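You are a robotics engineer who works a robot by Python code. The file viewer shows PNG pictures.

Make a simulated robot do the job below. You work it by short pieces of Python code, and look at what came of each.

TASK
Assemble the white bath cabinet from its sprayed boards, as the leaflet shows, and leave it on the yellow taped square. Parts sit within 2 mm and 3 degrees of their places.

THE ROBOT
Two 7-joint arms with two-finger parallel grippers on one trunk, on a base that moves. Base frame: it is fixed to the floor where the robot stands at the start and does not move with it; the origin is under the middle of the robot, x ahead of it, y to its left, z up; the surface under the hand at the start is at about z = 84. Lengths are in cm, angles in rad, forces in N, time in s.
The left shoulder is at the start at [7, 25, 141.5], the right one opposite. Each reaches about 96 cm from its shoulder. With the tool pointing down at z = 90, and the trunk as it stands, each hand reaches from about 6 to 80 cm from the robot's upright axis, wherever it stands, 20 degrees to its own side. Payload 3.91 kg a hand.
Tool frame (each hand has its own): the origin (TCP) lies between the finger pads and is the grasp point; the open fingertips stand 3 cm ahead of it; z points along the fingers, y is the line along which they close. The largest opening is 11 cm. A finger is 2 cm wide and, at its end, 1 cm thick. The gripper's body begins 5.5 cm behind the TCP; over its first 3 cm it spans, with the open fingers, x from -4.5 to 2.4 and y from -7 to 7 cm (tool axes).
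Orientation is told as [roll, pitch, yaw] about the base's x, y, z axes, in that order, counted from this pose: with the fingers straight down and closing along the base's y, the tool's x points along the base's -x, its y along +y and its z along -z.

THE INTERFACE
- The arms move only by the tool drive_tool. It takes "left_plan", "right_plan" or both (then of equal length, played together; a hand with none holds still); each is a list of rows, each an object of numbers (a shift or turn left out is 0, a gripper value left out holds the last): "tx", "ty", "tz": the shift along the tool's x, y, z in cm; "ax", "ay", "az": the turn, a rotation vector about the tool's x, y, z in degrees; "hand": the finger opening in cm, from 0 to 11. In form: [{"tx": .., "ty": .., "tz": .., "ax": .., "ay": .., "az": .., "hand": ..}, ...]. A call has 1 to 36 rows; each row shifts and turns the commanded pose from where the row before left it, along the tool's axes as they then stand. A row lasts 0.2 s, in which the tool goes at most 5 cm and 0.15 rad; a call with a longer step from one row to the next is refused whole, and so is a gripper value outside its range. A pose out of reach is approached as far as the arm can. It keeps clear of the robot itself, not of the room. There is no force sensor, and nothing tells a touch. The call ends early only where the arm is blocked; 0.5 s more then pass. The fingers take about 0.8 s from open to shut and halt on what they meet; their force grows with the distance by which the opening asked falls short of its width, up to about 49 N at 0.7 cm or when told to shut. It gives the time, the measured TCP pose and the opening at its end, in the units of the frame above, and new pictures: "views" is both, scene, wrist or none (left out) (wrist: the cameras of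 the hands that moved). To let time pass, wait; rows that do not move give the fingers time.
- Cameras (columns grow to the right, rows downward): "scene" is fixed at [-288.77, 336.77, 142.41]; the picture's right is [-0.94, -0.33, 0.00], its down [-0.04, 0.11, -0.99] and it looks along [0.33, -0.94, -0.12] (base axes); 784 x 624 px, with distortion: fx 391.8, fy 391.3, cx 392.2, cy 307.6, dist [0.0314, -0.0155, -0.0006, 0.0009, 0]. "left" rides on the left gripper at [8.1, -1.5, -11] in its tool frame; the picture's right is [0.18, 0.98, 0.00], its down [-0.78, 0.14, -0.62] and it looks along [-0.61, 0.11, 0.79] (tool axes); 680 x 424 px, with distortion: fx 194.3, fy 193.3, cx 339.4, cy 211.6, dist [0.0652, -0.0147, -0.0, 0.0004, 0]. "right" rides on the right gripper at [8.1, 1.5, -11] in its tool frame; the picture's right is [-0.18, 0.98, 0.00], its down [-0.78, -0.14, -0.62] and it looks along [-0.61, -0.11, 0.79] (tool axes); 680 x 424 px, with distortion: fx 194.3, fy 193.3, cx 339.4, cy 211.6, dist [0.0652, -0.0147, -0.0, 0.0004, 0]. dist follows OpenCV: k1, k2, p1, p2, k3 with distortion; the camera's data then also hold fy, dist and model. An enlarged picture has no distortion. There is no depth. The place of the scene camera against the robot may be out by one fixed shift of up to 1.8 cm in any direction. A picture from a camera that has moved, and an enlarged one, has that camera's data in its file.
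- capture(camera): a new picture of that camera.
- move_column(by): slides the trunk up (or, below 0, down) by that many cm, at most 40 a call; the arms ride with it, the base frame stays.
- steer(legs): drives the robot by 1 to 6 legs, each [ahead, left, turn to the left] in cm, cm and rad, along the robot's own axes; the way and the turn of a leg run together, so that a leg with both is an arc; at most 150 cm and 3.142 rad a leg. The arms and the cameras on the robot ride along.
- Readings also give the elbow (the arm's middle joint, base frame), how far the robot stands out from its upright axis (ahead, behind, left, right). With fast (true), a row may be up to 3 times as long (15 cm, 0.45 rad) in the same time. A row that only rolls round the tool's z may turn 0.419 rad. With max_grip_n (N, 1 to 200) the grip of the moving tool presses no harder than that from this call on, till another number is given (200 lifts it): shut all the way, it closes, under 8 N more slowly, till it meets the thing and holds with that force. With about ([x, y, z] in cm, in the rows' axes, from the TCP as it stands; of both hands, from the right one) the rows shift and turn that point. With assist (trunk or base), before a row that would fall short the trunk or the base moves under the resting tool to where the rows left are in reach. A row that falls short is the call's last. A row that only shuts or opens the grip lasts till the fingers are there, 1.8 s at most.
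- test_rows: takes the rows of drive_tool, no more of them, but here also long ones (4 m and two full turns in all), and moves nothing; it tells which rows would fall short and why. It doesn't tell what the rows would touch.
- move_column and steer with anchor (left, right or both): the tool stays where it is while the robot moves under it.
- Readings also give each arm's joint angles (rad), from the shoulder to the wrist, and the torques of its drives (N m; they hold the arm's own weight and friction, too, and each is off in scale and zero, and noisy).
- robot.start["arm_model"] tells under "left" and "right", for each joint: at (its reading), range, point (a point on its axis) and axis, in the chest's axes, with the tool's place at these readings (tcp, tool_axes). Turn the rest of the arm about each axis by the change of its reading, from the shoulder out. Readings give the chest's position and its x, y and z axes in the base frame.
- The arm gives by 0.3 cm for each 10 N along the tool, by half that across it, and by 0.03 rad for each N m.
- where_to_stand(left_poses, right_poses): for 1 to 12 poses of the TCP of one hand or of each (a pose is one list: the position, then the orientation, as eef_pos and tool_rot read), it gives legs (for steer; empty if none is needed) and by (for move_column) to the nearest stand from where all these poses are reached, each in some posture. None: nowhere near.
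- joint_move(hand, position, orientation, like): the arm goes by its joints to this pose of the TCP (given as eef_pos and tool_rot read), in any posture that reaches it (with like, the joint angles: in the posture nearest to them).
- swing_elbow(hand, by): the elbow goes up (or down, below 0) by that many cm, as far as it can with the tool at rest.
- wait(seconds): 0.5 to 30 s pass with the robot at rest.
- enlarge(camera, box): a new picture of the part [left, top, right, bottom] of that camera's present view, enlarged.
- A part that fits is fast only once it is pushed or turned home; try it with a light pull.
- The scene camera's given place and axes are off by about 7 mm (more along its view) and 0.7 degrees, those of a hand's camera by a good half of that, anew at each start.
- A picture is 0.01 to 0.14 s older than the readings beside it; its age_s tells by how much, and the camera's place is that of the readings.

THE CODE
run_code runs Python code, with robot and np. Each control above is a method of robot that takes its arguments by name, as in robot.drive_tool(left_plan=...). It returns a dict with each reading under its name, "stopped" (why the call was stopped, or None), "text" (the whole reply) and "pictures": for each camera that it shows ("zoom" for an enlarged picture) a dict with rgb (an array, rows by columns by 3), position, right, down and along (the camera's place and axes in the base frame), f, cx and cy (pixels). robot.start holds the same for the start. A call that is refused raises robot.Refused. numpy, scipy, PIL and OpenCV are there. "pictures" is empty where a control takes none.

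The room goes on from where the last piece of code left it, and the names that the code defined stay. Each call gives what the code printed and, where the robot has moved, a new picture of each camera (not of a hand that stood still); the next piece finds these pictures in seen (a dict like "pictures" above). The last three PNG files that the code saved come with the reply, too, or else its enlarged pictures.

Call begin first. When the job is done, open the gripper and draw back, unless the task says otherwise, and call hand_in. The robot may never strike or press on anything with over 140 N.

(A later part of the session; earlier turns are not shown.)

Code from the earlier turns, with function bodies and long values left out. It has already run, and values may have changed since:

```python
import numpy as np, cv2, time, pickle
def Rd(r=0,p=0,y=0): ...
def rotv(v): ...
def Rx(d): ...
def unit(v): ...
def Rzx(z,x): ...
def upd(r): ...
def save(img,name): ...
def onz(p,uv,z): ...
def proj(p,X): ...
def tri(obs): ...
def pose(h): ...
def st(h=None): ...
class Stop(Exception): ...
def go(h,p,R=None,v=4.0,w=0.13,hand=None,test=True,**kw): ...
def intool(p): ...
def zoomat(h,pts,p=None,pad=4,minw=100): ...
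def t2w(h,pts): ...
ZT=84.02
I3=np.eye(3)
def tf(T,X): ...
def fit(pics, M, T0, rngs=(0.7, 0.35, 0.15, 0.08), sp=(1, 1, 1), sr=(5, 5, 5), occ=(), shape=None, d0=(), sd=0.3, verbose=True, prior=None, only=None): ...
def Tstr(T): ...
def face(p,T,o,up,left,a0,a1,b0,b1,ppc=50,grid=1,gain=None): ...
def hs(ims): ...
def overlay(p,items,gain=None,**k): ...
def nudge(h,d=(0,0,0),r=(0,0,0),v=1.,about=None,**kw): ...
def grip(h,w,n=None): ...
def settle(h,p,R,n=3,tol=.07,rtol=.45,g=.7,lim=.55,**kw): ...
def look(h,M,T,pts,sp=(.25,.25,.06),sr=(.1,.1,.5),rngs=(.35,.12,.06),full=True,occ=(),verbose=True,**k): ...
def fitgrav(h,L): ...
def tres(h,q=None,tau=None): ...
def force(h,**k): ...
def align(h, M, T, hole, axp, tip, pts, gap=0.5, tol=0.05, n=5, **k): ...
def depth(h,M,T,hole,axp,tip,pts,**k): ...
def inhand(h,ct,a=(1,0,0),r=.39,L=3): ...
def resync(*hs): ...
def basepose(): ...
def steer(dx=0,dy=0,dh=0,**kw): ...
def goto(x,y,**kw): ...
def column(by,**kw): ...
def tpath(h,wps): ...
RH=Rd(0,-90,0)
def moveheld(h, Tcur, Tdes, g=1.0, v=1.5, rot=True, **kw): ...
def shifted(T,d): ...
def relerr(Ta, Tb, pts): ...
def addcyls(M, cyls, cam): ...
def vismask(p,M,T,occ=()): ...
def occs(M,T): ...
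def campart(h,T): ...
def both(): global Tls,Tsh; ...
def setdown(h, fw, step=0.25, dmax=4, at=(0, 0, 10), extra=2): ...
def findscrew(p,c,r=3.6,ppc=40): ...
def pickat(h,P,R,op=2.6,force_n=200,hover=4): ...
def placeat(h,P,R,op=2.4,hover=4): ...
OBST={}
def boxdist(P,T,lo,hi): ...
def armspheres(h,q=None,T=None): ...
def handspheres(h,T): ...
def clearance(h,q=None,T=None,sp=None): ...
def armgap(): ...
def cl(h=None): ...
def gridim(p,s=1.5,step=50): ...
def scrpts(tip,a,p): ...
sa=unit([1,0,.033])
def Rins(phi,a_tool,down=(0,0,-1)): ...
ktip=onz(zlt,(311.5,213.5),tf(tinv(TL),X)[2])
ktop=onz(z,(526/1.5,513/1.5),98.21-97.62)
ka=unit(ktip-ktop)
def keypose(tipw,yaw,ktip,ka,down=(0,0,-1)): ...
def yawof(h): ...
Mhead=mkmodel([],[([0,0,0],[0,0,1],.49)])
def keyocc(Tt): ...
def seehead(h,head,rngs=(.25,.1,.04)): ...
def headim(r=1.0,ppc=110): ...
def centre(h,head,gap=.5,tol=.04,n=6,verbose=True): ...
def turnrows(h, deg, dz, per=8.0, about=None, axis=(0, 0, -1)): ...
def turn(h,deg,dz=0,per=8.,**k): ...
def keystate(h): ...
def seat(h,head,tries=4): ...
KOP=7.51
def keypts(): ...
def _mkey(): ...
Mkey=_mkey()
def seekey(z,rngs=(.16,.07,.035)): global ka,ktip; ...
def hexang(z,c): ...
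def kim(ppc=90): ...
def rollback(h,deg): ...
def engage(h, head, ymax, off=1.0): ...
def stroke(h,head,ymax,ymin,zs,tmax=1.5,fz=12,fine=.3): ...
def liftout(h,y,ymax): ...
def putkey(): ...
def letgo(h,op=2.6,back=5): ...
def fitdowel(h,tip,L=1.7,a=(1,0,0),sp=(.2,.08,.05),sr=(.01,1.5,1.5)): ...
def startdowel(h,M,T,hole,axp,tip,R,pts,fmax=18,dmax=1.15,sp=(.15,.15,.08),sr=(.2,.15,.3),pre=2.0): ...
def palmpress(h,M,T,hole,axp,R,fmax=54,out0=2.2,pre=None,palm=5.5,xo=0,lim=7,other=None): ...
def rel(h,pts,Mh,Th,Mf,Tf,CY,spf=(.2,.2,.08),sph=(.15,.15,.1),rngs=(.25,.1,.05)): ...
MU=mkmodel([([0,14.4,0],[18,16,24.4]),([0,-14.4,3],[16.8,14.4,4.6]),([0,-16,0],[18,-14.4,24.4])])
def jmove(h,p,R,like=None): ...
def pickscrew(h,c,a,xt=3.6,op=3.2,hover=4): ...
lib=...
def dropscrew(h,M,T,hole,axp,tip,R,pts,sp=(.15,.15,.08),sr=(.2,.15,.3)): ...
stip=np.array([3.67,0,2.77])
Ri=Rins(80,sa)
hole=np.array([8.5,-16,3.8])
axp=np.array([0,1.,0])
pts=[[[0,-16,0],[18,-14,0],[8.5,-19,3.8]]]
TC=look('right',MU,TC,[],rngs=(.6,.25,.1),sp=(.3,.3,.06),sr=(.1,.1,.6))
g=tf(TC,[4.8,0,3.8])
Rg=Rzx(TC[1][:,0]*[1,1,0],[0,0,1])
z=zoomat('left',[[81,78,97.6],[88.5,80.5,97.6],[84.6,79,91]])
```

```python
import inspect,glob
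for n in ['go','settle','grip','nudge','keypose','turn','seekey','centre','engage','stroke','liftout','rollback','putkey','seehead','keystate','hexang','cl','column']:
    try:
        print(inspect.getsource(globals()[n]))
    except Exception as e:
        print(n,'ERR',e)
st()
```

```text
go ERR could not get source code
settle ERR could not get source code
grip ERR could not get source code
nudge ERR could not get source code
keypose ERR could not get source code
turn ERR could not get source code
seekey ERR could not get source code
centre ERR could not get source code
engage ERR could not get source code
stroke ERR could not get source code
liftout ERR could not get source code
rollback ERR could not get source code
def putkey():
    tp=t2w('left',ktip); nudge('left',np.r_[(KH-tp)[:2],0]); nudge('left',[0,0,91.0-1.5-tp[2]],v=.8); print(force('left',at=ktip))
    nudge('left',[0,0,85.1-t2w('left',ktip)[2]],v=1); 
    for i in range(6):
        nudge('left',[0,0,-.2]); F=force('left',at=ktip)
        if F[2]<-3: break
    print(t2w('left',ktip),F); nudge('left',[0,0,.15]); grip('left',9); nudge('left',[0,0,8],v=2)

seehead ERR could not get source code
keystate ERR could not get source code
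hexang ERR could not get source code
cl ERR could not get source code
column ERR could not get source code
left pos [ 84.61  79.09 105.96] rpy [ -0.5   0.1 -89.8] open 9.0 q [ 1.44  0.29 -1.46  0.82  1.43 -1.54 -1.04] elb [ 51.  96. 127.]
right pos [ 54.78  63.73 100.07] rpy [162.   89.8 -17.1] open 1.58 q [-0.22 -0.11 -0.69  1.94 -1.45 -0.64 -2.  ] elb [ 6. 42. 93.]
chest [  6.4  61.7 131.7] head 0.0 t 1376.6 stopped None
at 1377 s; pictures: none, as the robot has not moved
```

```python
import re,os
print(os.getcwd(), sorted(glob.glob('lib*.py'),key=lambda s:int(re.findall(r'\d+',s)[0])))
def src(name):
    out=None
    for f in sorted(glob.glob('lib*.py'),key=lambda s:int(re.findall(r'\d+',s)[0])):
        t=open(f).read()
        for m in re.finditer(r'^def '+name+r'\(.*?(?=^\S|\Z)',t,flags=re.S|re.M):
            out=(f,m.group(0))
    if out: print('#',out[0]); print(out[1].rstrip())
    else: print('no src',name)
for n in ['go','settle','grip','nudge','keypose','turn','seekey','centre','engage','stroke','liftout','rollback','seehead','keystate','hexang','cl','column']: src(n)
```

```text
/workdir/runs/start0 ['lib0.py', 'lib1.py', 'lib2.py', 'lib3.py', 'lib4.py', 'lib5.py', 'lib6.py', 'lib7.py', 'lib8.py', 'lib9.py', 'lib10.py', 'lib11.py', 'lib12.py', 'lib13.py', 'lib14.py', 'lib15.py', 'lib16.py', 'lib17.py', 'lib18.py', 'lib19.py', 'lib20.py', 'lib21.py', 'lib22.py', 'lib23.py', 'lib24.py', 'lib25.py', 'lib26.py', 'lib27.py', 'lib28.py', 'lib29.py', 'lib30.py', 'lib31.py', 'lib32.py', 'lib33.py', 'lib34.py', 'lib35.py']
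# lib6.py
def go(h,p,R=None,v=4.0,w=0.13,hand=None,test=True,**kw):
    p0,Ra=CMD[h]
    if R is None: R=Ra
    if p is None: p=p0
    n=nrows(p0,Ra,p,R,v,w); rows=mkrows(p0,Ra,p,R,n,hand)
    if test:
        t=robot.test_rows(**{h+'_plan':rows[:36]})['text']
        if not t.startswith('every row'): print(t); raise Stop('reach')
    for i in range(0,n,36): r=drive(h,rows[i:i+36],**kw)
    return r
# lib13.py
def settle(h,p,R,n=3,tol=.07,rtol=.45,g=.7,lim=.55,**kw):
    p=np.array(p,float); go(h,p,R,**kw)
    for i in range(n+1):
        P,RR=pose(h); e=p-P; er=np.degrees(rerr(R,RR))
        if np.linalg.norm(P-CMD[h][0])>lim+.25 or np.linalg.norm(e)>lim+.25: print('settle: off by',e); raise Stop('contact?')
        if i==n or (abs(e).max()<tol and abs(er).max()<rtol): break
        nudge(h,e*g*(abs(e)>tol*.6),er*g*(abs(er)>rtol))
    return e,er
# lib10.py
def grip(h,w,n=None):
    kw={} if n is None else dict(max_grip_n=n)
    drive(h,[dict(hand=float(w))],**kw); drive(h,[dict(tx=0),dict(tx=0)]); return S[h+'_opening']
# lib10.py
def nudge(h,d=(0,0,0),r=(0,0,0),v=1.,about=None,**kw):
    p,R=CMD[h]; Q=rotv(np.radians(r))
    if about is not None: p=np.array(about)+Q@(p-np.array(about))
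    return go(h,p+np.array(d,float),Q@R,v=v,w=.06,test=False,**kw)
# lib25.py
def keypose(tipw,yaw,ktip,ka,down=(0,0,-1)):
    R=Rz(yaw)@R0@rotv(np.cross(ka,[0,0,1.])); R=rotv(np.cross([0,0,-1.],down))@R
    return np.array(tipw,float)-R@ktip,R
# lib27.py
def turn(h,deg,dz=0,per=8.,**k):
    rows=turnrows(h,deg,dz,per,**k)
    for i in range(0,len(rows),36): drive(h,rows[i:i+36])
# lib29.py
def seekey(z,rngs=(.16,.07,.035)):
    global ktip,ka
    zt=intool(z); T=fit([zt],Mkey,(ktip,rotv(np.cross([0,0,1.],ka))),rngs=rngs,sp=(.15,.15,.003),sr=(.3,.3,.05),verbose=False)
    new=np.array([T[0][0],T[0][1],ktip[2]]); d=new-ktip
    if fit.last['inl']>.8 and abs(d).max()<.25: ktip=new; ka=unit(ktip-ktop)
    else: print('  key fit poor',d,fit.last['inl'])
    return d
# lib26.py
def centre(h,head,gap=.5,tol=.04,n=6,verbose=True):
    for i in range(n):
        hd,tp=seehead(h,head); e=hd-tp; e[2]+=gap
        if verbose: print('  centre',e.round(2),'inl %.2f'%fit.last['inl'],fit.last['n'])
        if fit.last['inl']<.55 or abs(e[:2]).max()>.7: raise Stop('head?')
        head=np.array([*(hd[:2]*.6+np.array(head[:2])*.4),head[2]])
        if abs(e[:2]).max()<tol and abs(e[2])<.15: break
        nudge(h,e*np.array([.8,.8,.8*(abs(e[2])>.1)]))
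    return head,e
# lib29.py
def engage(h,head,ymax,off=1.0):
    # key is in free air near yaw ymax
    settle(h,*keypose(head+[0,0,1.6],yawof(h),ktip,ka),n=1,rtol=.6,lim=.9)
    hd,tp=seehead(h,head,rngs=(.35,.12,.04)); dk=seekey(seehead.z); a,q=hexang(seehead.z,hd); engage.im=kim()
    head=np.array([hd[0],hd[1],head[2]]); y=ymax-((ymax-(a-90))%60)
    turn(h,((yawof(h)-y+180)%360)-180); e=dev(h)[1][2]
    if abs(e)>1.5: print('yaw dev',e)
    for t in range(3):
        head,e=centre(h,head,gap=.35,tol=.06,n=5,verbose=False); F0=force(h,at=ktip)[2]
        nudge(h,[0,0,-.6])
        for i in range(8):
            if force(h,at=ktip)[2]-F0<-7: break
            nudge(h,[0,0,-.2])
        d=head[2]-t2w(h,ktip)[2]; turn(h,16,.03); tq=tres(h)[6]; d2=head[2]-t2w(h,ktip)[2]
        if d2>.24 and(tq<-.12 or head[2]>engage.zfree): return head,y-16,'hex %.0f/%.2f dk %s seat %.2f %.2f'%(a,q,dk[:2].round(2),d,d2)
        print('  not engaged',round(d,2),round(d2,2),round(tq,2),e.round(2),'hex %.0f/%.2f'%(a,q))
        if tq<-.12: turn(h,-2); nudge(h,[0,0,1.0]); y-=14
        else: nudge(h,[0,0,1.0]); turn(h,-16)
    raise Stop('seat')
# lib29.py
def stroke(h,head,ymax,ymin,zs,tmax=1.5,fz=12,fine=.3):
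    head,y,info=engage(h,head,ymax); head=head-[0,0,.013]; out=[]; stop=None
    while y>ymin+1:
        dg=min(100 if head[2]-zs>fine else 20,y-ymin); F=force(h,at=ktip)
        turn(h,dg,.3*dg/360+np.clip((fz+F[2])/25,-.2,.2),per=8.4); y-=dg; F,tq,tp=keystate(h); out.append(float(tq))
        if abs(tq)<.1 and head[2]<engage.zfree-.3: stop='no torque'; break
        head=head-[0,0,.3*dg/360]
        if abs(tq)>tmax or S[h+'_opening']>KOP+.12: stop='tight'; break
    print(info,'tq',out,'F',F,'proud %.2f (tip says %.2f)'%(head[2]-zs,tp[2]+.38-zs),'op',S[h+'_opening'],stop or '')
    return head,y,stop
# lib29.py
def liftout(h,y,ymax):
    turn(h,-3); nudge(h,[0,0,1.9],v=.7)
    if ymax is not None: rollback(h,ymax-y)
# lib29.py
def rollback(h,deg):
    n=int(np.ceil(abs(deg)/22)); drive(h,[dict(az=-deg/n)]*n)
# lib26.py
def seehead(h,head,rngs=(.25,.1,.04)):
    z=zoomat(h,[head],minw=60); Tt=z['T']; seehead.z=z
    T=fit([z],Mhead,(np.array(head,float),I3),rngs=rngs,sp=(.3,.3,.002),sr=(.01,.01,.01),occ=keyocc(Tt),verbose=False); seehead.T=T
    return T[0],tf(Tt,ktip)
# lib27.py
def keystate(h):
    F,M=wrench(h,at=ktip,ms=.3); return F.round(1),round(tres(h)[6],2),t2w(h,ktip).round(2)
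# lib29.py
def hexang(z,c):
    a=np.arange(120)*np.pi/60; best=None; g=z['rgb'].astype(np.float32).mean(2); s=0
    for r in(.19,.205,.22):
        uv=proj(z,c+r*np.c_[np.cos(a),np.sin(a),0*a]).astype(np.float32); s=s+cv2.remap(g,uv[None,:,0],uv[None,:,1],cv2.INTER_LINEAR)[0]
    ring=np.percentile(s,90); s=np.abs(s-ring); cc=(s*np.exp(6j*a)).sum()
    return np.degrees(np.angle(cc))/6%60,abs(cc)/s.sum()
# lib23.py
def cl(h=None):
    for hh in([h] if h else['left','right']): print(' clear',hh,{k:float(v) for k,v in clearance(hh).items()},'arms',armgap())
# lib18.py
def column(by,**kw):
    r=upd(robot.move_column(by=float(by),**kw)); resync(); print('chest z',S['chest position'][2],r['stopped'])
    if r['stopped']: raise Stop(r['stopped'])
at 1377 s; pictures: none, as the robot has not moved
```

```python
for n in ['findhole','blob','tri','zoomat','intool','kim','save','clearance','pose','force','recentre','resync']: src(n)
print(ktip,ktop,ka,KOP,zs)
go('left',[84.57,79.05,102],Rd(0,0,-90),v=2); cl('left')
```

```text
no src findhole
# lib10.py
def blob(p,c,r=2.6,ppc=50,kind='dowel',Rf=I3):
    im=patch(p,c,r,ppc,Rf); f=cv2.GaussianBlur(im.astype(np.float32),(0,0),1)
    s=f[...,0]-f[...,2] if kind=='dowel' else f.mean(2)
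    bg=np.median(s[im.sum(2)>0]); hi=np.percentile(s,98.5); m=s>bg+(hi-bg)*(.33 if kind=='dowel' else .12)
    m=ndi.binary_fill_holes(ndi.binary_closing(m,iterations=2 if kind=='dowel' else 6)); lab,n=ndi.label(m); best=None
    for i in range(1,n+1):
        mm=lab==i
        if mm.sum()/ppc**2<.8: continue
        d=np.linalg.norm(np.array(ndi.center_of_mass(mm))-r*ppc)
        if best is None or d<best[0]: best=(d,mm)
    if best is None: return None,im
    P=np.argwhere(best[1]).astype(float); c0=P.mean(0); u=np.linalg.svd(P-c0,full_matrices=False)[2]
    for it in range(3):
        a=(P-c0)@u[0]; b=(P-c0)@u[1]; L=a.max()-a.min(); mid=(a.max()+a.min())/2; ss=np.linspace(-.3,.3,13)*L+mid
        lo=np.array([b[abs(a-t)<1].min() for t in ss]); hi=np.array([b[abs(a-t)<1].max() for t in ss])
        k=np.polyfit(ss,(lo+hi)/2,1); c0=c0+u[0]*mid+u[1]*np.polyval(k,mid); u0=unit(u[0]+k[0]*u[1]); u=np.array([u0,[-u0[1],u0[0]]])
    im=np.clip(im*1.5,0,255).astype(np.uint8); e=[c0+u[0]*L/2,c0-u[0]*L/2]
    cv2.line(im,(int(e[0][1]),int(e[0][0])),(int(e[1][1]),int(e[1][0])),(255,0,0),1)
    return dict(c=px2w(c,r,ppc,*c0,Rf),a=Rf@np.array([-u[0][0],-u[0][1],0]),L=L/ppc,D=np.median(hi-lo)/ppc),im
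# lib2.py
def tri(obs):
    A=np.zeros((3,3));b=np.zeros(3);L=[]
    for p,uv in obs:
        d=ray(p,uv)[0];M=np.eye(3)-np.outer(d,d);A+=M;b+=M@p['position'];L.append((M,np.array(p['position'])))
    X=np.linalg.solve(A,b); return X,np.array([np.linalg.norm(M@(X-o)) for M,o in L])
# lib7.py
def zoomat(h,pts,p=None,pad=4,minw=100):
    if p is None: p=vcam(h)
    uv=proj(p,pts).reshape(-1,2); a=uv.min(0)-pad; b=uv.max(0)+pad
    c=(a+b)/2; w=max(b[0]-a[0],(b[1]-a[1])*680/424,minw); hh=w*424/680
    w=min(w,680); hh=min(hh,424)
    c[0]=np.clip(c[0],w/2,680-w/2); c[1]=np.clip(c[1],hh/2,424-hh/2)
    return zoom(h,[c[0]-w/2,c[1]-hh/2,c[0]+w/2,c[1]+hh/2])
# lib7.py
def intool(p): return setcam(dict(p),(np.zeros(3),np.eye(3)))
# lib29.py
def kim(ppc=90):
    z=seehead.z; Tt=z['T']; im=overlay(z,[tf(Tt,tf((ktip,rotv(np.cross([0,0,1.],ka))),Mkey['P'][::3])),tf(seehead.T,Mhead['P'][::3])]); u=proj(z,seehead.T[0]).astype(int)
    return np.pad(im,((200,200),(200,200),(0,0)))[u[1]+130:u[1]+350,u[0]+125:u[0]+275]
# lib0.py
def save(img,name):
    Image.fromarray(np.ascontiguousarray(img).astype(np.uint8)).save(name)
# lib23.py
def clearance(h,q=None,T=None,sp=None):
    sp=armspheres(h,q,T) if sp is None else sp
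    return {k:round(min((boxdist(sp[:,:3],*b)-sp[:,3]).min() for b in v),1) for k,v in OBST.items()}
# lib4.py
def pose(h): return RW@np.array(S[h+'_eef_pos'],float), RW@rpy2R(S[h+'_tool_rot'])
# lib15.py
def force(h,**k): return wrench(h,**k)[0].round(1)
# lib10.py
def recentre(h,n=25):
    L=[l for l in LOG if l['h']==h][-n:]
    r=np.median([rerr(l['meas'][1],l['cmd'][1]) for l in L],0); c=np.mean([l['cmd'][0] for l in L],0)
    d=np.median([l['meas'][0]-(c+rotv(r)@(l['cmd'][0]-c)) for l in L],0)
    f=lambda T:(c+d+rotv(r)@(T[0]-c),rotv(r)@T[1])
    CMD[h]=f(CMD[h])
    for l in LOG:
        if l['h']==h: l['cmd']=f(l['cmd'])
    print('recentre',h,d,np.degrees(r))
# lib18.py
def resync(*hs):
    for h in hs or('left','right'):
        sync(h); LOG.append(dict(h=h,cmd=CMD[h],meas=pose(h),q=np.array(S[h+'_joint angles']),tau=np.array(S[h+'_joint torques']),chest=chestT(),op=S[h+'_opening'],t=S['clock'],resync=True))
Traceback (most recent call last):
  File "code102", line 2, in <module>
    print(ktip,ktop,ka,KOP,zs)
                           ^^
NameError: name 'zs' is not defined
at 1377 s; pictures: none, as the robot has not moved
```

```python
print(ktip,ktop,ka,KOP)
go('left',[84.57,79.05,102],Rd(0,0,-90),v=2); cl('left')
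z=zoomat('left',[[84.57,79.03,97.6]],minw=200); save(overlay(z,[np.array([[84.57,79.03,97.6],[81,79.03,97.6],[88,79.03,97.6]])]),'a.png')
```

```text
[-0.369 -0.137 13.604] [-0.106  0.04   0.59 ] [-0.02  -0.014  1.   ] 7.51
 clear left {'bench': 23.8, 'wall': 7.8, 'tools': 3.8, 'cab': 2.7} arms 26.7
at 1379 s; pictures: scene, right, left, a.png
```

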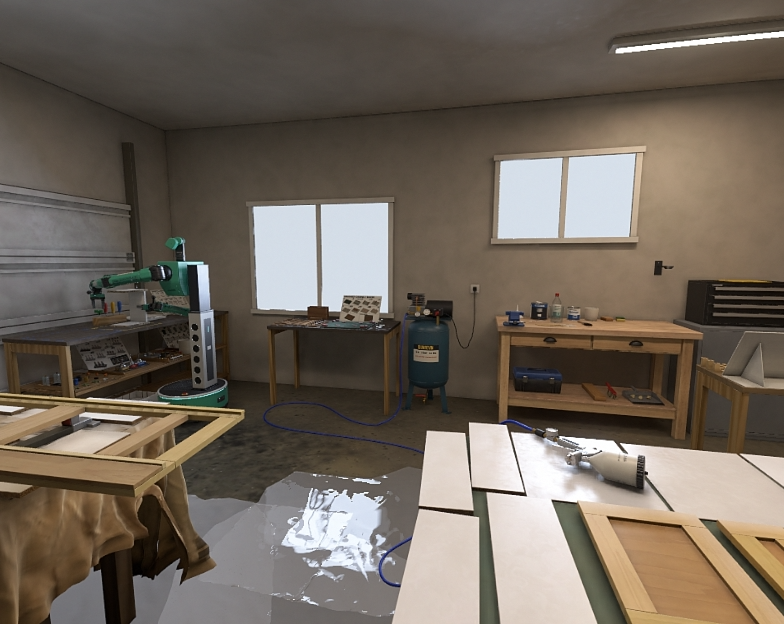

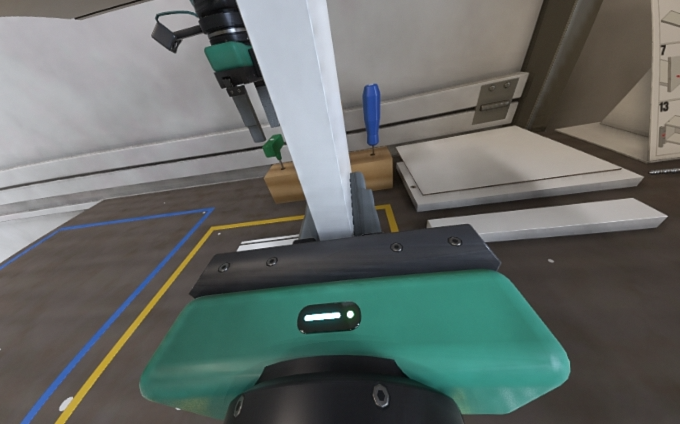

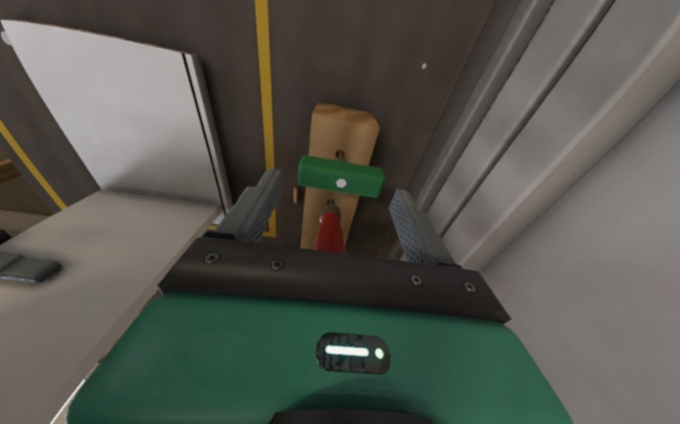

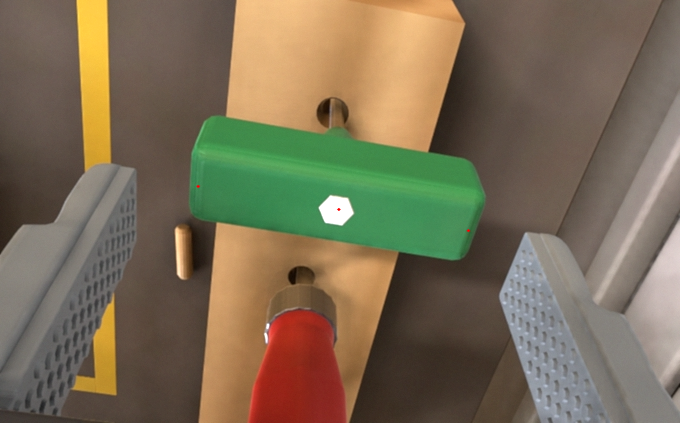

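```python
r=upd(robot.swing_elbow(hand='left',by=8)); print(r['stopped']); st(); cl('left')
print(OBST['cab'][0] if 'cab' in OBST else None)
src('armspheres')
```

```text
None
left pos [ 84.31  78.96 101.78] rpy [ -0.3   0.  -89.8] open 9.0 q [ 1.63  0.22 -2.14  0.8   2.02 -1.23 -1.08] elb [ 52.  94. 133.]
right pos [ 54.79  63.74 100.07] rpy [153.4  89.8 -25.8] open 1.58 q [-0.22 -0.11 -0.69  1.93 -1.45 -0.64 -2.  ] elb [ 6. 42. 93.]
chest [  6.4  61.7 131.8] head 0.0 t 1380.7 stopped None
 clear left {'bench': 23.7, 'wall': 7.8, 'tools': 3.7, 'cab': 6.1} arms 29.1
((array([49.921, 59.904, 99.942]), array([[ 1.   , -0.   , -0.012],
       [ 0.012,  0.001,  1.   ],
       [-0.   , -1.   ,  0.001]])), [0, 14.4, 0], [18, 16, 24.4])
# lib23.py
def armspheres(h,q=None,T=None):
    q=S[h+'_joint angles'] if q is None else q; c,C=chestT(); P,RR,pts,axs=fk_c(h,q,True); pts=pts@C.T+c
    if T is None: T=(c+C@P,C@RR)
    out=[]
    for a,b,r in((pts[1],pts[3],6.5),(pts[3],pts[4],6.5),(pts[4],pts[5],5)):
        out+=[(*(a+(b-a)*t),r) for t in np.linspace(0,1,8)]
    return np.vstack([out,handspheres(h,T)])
at 1381 s; pictures: scene, right
```

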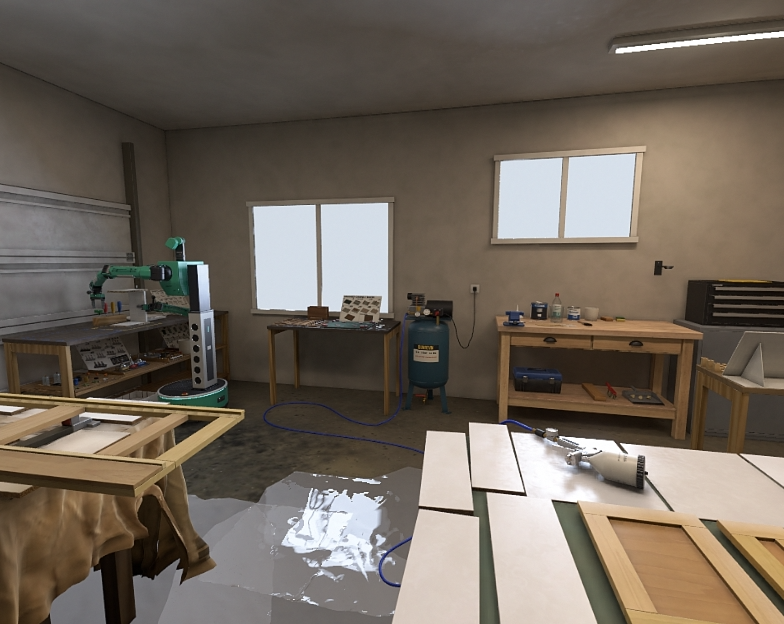

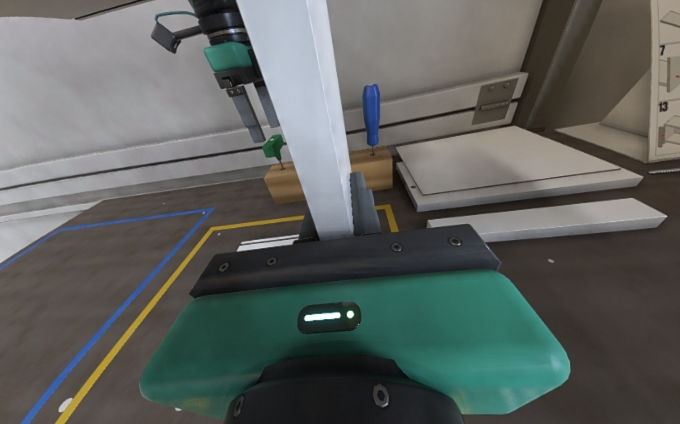

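```python
resync('left')
go('left',[84.57,79.05,100],Rd(0,0,-90),v=1); cl('left')
print(settle('left',[84.55,79.05,98.1],Rd(0,0,-90),v=1)); cl('left'); st()
zg=pose('left')[0][2]
print(grip('left',0,200), force('left'))
p=pose('left')[0]; print(p, zg)
nudge('left',[0,0,1]); print(force('left')); nudge('left',[0,0,10],v=2); st(); cl('left')
z=zoomat('left',[t2w('left',ktip),t2w('left',ktop)],minw=100); save(overlay(z,[tf(z['T'],np.array([ktip,ktop]))]),'a.png')
```

```text
clear left {'bench': 22.0, 'wall': 7.5, 'tools': 2.0, 'cab': 4.8} arms 28.4
(array([0.012, 0.064, 0.01 ]), array([0.   , 0.057, 0.298]))
 clear left {'bench': 19.9, 'wall': 7.7, 'tools': -0.1, 'cab': 3.2} arms 27.7
left pos [84.54 78.99 98.09] rpy [  0.1   0.  -90.3] open 9.0 q [ 1.57  0.2  -2.15  0.75  2.01 -1.18 -1.11] elb [ 52.  93. 130.]
right pos [ 54.77  63.72 100.07] rpy [150.7  89.8 -28.4] open 1.58 q [-0.22 -0.11 -0.69  1.94 -1.44 -0.64 -2.02] elb [ 6. 42. 92.]
chest [  6.3  61.6 131.4] head 0.0 t 1383.5 stopped None
7.51 [-0.2 -0.7 -0.1]
[84.516 78.969 98.08 ] 98.09000000000003
[0.1 0.5 1.5]
left pos [ 84.3   79.12 109.19] rpy [ -0.1  -0.1 -90.3] open 7.51 q [ 1.75  0.25 -2.13  0.87  2.05 -1.31 -1.07] elb [ 52.  95. 137.]
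right pos [ 54.77  63.73 100.07] rpy [142.4  89.8 -36.8] open 1.58 q [-0.22 -0.11 -0.69  1.94 -1.44 -0.64 -2.02] elb [ 6. 43. 92.]
chest [  6.3  61.6 131.4] head 0.0 t 1387.3 stopped None
 clear left {'bench': 31.0, 'wall': 8.0, 'tools': 11.1, 'cab': 9.1} arms 31.2
at 1387 s; pictures: scene, right, left, a.png
```

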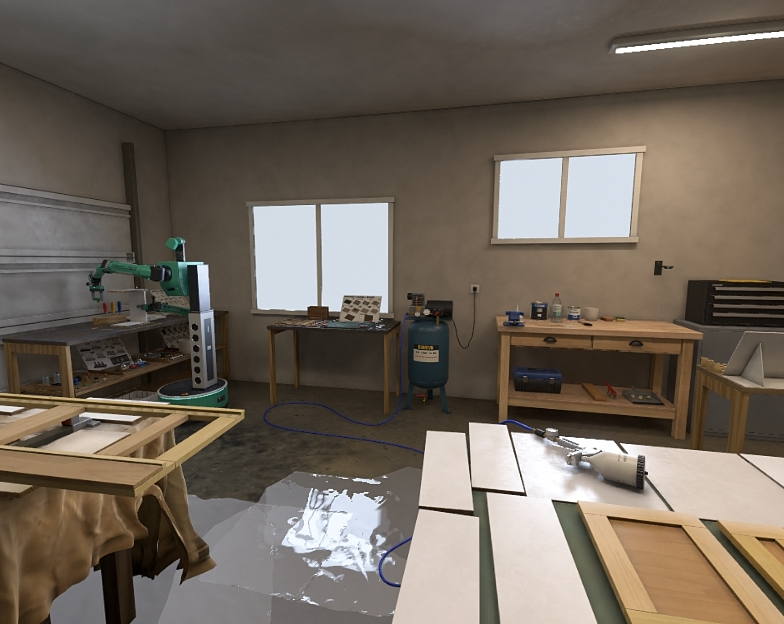

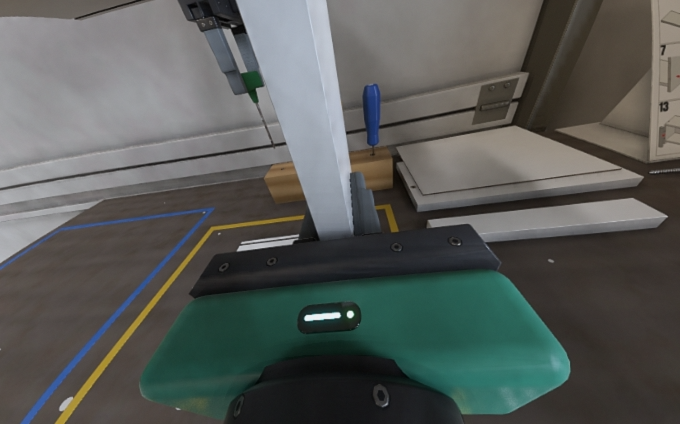

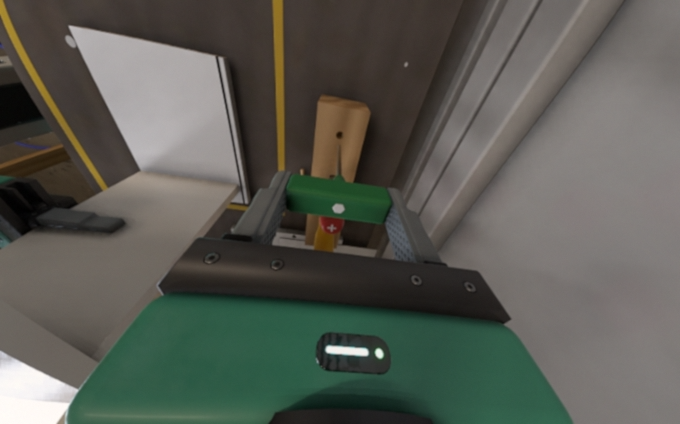

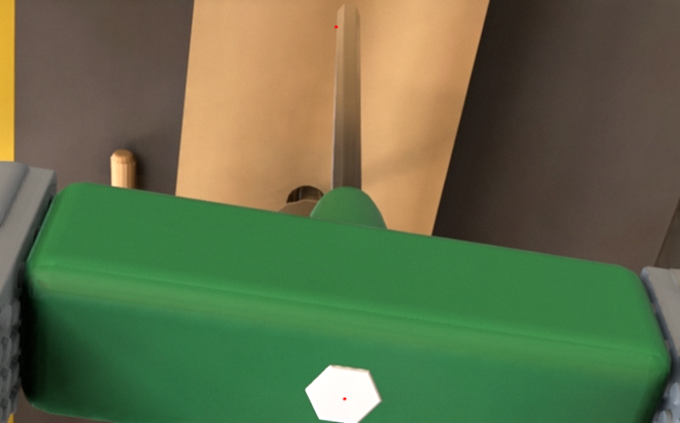

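```python
go('left',[80,86,116],Rd(0,0,-90),v=3); go('left',[70,90,122],Rd(0,0,-90),v=3); cl('left')
z=zoomat('left',[t2w('left',ktip)],minw=60); zt=intool(z)
save(gridim(z['rgb']) if False else z['rgb'],'a.png')
z2=zoomat('left',[t2w('left',ktop)],minw=60); save(z2['rgb'],'b.png')
print(proj(zt,ktip),proj(intool(z2),ktop))
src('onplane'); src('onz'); print(Mkey['P'].min(0),Mkey['P'].max(0))
```

```text
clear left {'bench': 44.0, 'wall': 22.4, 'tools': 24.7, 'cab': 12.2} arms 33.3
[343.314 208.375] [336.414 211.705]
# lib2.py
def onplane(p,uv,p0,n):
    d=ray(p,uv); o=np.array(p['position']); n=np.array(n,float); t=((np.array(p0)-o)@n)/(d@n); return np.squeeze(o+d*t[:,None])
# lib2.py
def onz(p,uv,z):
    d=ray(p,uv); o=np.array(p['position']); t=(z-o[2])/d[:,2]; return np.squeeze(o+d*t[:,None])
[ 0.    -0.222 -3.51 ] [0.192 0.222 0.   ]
at 1390 s; pictures: scene, right, left, a.png, b.png
```

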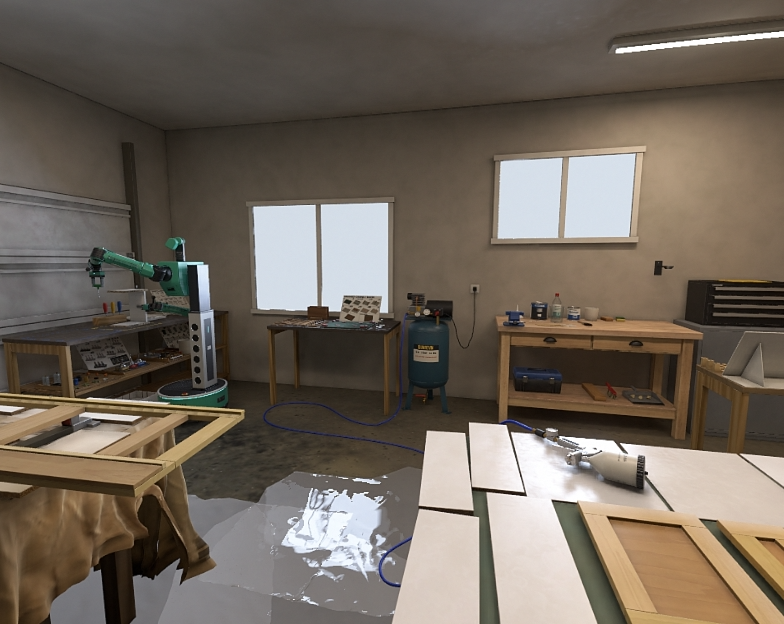

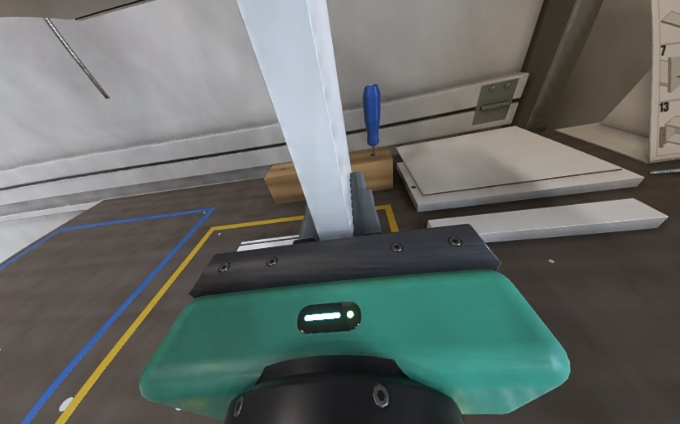

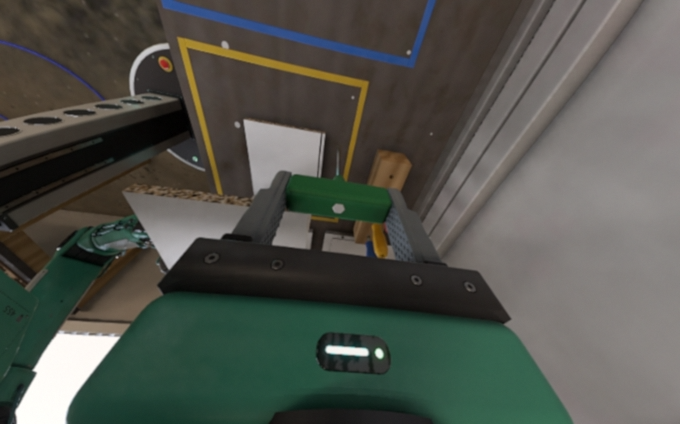

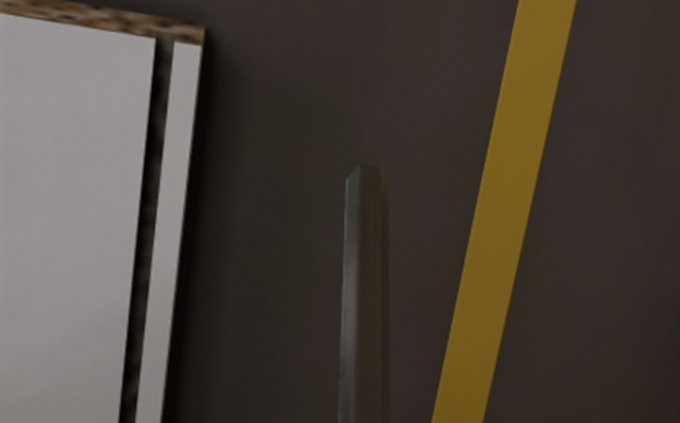

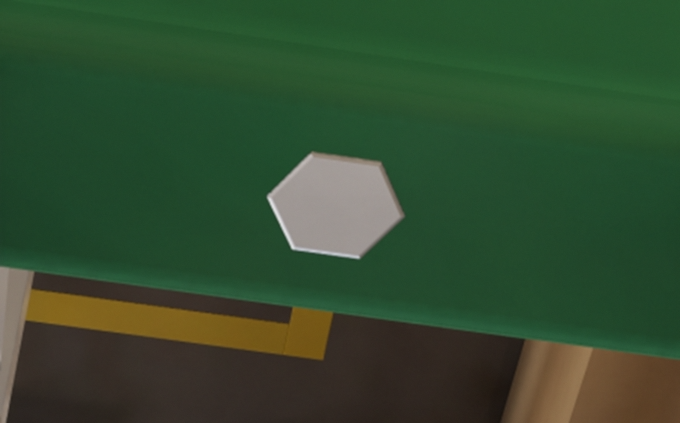

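```python
k0=onz(zt,[[366,183]],13.5); print(k0); kt=onz(intool(z2),[[336,205]],.5); print(kt)
ktip=k0.copy(); ktop=kt.copy(); ka=unit(ktip-ktop)
go('left',[62,85,122],Rd(0,0,-90),v=3); cl('left')
z=zoomat('left',[t2w('left',ktip)],minw=60); print(seekey(z),fit.last['inl'],ktip)
zr=zoomat('right',[t2w('left',ktip)],minw=60)
save(hs([overlay(z,[tf(z['T'],tf((ktip,rotv(np.cross([0,0,1.],ka))),Mkey['P'][::3]))]),overlay(zr,[np.array([t2w('left',ktip),t2w('left',ktip-ka*1),t2w('left',ktip-ka*2)])])]),'a.png')
```

```text
[-0.012  0.054 13.5  ]
[0.014 0.016 0.5  ]
 clear left {'bench': 44.1, 'wall': 30.4, 'tools': 27.2, 'cab': 12.1} arms 28.1
[0.008 0.006 0.   ] 1.0 [-0.004  0.06  13.5  ]
at 1392 s; pictures: scene, right, left, a.png
```

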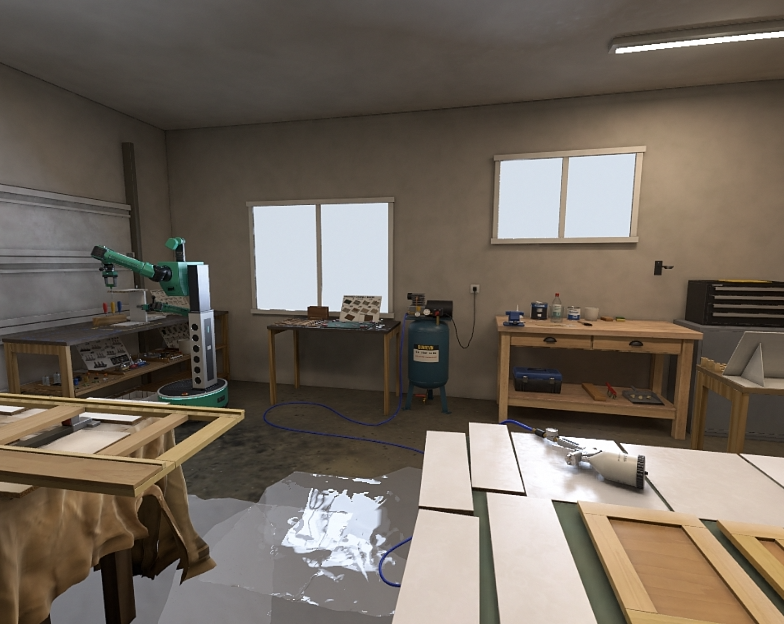

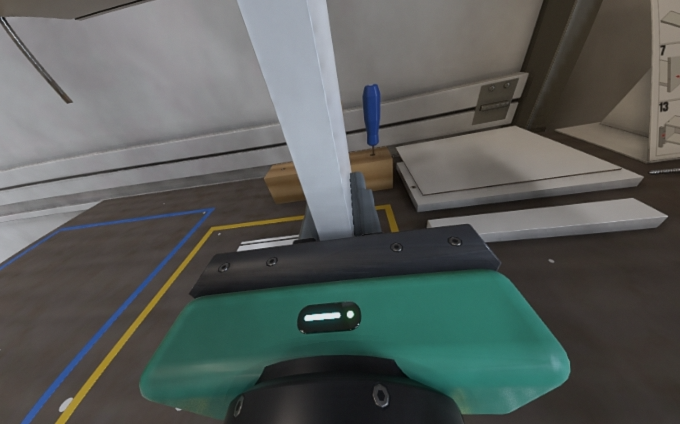

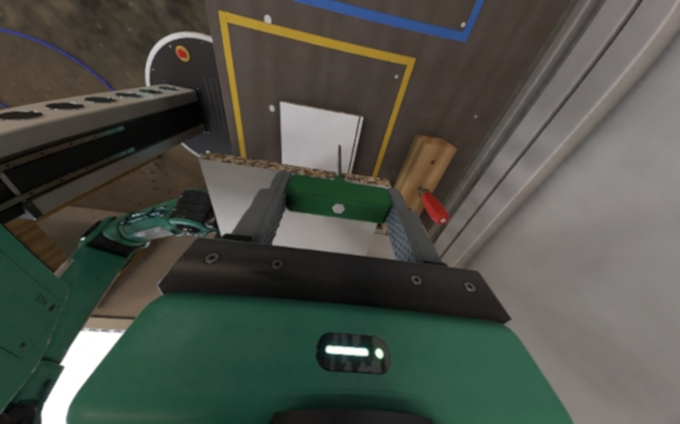

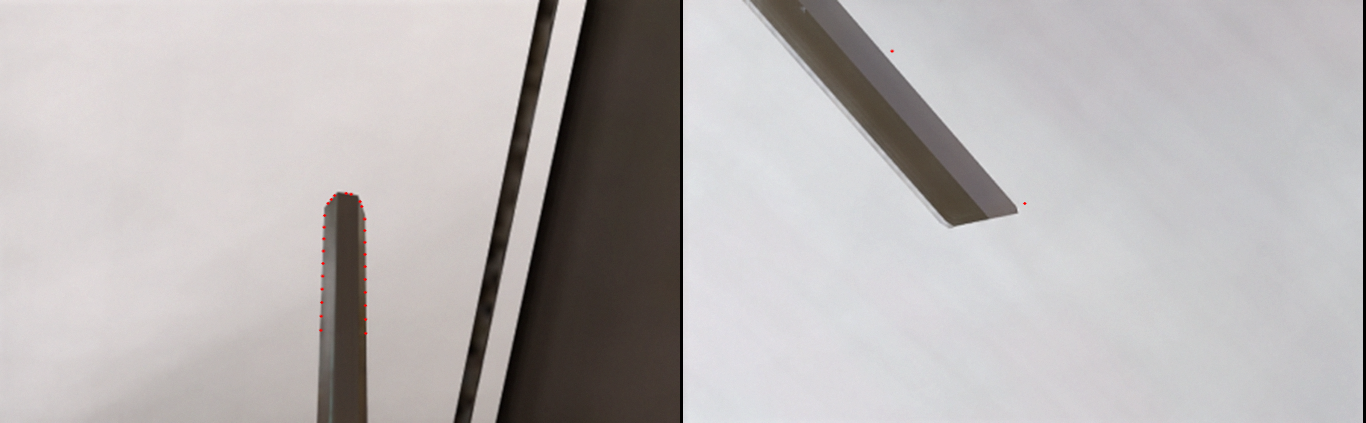

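```python
KOP=7.51
p0=pose('right')
column(15,anchor='right'); st(); print('right moved',pose('right')[0]-p0[0],force('right')); cl()
hole=tf(TC,np.array([8.5,-16,3.8])); print(hole); zs=hole[2]; head=np.array([hole[0],hole[1],zs+3.15])
p,R=keypose(head+[0,0,3.5],-90,ktip,ka); print(p)
go('left',[62,80,p[2]+1],R,v=3); go('left',p,R,v=3); cl(); st()
hd,tp=seehead('left',head,rngs=(.6,.25,.1,.04)); print(hd,tp,fit.last['inl']); save(overlay(seehead.z,[tf(seehead.T,Mhead['P'][::2])]),'a.png')
```

```text
chest z 146.26 None
left pos [ 62.13  85.26 137.08] rpy [ -0.1  -0.1 -90.3] open 7.51 q [ 2.19  0.76 -2.13  1.84  1.97 -1.37 -0.66] elb [ 38. 113. 163.]
right pos [ 54.76  63.74 100.06] rpy [173.4  89.3  -5.6] open 1.58 q [-0.12  0.01 -0.76  1.54 -1.8  -0.77 -1.38] elb [  9.  38. 106.]
chest [  6.3  61.8 146.3] head 0.0 t 1394.7 stopped None
right moved [-0.011 -0.009 -0.01 ] [-0.7 -1.9 -5. ]
 clear left {'bench': 58.8, 'wall': 30.2, 'tools': 40.8, 'cab': 26.8} arms 37.0
 clear right {'bench': 10.7, 'wall': 49.9, 'tools': 30.9, 'cab': 1.1} arms 37.0
[ 58.429  63.803 115.928]
[ 58.414  63.789 136.079]
 clear left {'bench': 58.0, 'wall': 33.9, 'tools': 41.3, 'cab': 26.1} arms 32.5
 clear right {'bench': 10.9, 'wall': 49.9, 'tools': 30.9, 'cab': 1.0} arms 32.5
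left pos [ 58.43  63.75 136.34] rpy [ -0.2   0.3 -89.8] open 7.51 q [ 2.13  0.3  -2.    1.78  2.06 -1.26 -0.29] elb [ 46.  97. 166.]
right pos [ 54.78  63.71 100.03] rpy [169.4  89.6  -9.7] open 1.58 q [-0.12  0.   -0.76  1.54 -1.8  -0.76 -1.38] elb [  9.  38. 106.]
chest [  6.3  61.6 146.4] head 0.0 t 1397.5 stopped None
[ 58.358  63.583 119.078] [ 58.421  63.806 122.862] 1.0
at 1398 s; pictures: scene, right, left, a.png
```

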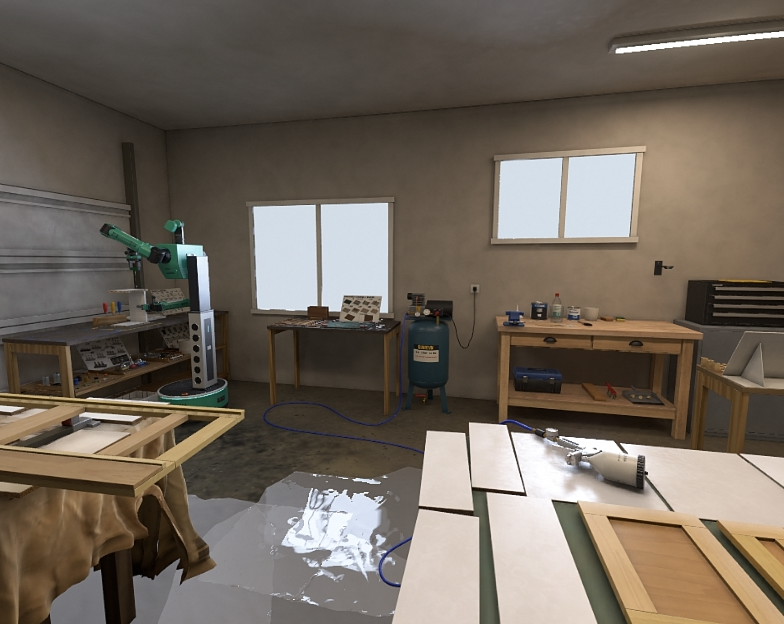

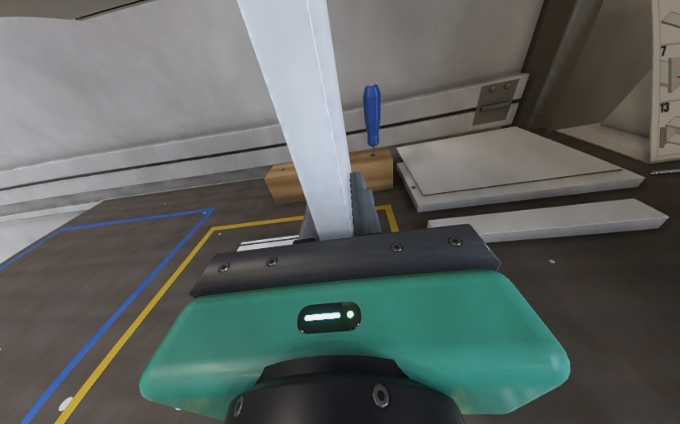

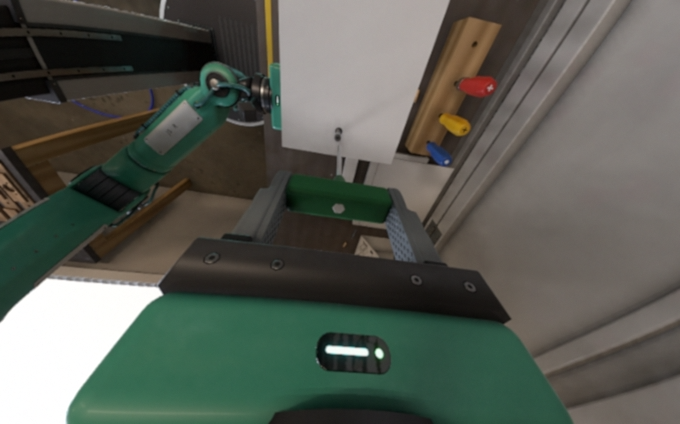

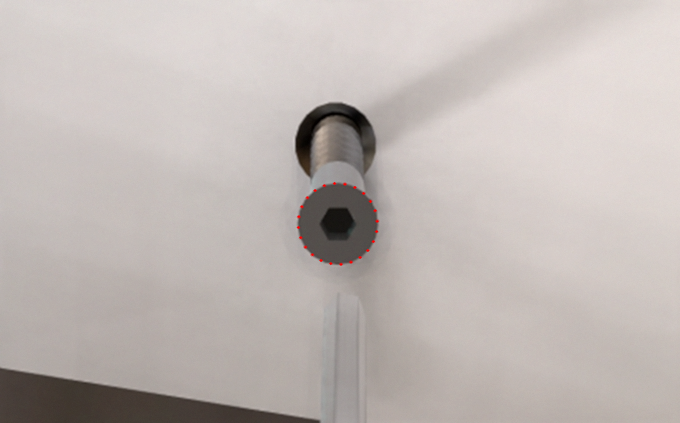

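```python
print([j['range'] for j in robot.start['arm_model']['left']['joints']] if 'joints' in robot.start['arm_model']['left'] else robot.start['arm_model']['left'])
zA=seehead.z; uvA=proj(zA,hd)
rollback('left',120); st()
hd2,tp=seehead('left',hd,rngs=(.6,.25,.1,.04)); zB=seehead.z; uvB=proj(zB,hd2); print(hd2,fit.last['inl'])
X,e=tri([(zA,[uvA]),(zB,[uvB])]); print(X,e); save(overlay(seehead.z,[tf(seehead.T,Mhead['P'][::2])]),'a.png'); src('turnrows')
```

```text
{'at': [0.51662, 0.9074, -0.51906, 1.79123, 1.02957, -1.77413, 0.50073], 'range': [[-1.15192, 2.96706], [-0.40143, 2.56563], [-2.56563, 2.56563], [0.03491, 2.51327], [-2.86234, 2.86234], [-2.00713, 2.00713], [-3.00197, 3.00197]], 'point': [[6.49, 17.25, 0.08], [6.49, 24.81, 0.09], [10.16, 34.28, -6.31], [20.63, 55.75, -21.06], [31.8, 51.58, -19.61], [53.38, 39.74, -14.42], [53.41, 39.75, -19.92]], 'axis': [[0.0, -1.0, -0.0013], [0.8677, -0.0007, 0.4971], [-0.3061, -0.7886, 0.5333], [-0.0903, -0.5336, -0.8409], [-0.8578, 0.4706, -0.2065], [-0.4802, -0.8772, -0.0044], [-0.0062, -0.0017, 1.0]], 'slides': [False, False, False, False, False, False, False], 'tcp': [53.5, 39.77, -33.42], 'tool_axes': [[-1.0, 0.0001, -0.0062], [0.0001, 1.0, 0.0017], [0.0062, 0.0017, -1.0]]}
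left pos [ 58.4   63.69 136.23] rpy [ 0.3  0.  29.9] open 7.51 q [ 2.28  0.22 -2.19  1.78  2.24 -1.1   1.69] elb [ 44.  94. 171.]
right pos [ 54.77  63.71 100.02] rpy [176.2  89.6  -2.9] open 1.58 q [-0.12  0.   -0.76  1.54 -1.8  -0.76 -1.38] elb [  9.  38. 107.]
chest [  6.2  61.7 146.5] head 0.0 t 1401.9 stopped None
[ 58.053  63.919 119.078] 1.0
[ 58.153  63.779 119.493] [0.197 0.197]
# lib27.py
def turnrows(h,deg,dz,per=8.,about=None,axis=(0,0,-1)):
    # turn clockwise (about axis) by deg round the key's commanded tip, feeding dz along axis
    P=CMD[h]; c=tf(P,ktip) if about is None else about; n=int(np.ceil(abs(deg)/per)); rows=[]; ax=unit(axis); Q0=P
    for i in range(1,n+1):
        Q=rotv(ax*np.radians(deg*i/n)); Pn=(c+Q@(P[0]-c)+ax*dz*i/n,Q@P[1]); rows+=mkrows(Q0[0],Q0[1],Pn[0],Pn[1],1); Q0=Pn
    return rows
at 1402 s; pictures: scene, right, left, a.png
```

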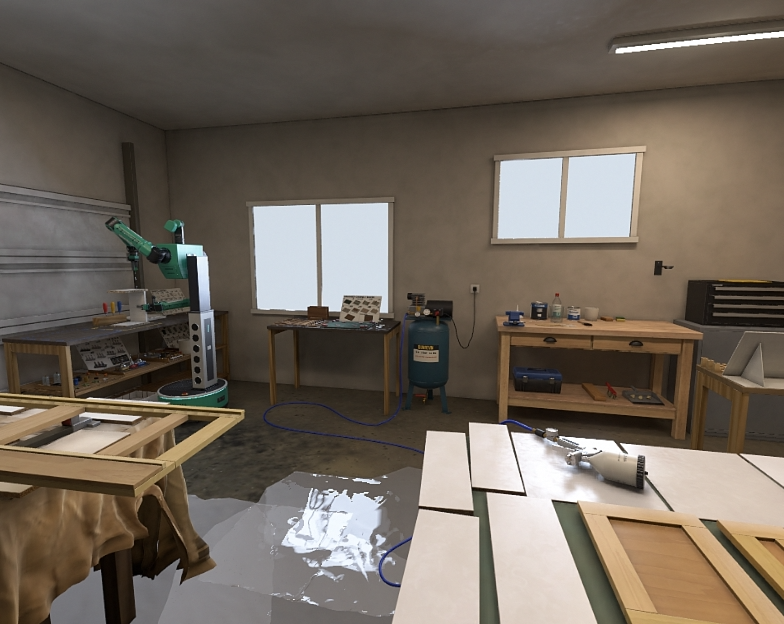

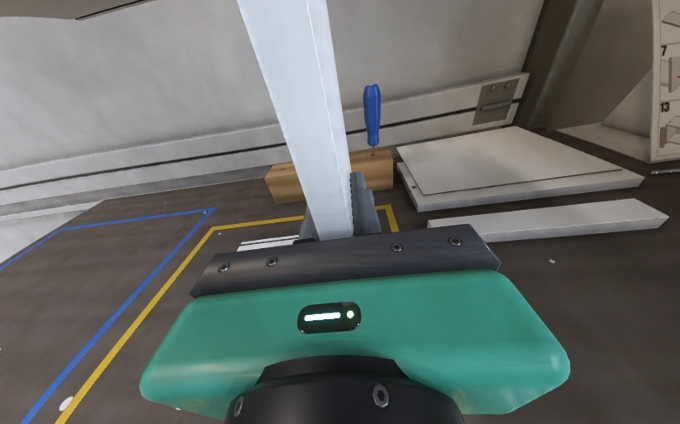

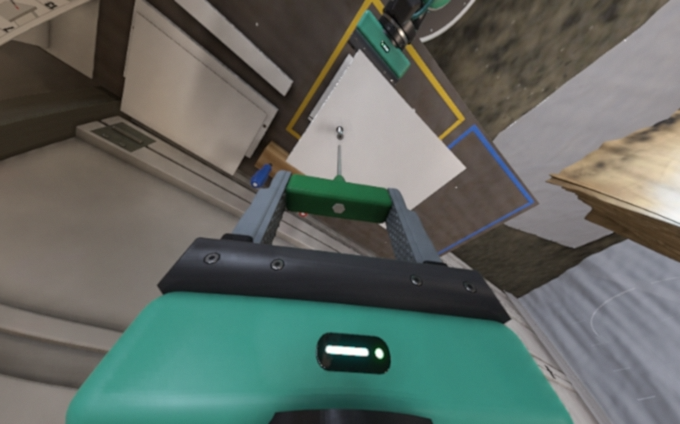

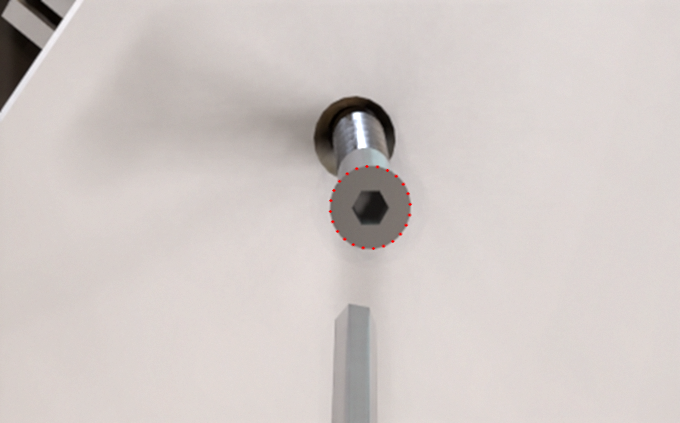

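```python
zs=116.02; head=np.array([58.2,63.75,zs+3.15]); engage.zfree=zs+2.9
rollback('left',30)
ims=[]
for k in range(2):
    head,y,stop=stroke('left',head,86,-243,zs,tmax=1.45,fine=.2); ims.append(engage.im)
    liftout('left',y,60); print(head,force('right'))
    if stop: break
hd,tp=seehead('left',head,rngs=(.35,.12,.04)); ims.append(kim()); save(hs(ims),'a.png'); st()
```

```text
hex 38/0.01 dk [ 0. -0.] seat 0.22 0.25 tq [-0.05, 0.01, -0.04] F [ -2.2   1.1 -15.2] proud 2.89 (tip says 3.47) op 7.51 
[ 58.283  63.949 118.911] [-2.8 -2.4  0.1]
  not engaged -0.02 -0.01 -0.05 [-0.03  0.06 -0.04] hex 30/0.07
  not engaged 0.06 0.06 -0.09 [-0.04 -0.05 -0.07] hex 30/0.07
  not engaged -0.06 -0.06 -0.02 [-0.04  0.01 -0.09] hex 30/0.07
Traceback (most recent call last):
  File "code110", line 5, in <module>
    head,y,stop=stroke('left',head,86,-243,zs,tmax=1.45,fine=.2); ims.append(engage.im)
                ~~~~~~^^^^^^^^^^^^^^^^^^^^^^^^^^^^^^^^^^^^^^^^^^
Stop: seat
at 1442 s; pictures: scene, right, left, 2129_zoom.png, 2135_zoom.png, 2137_zoom.png
```

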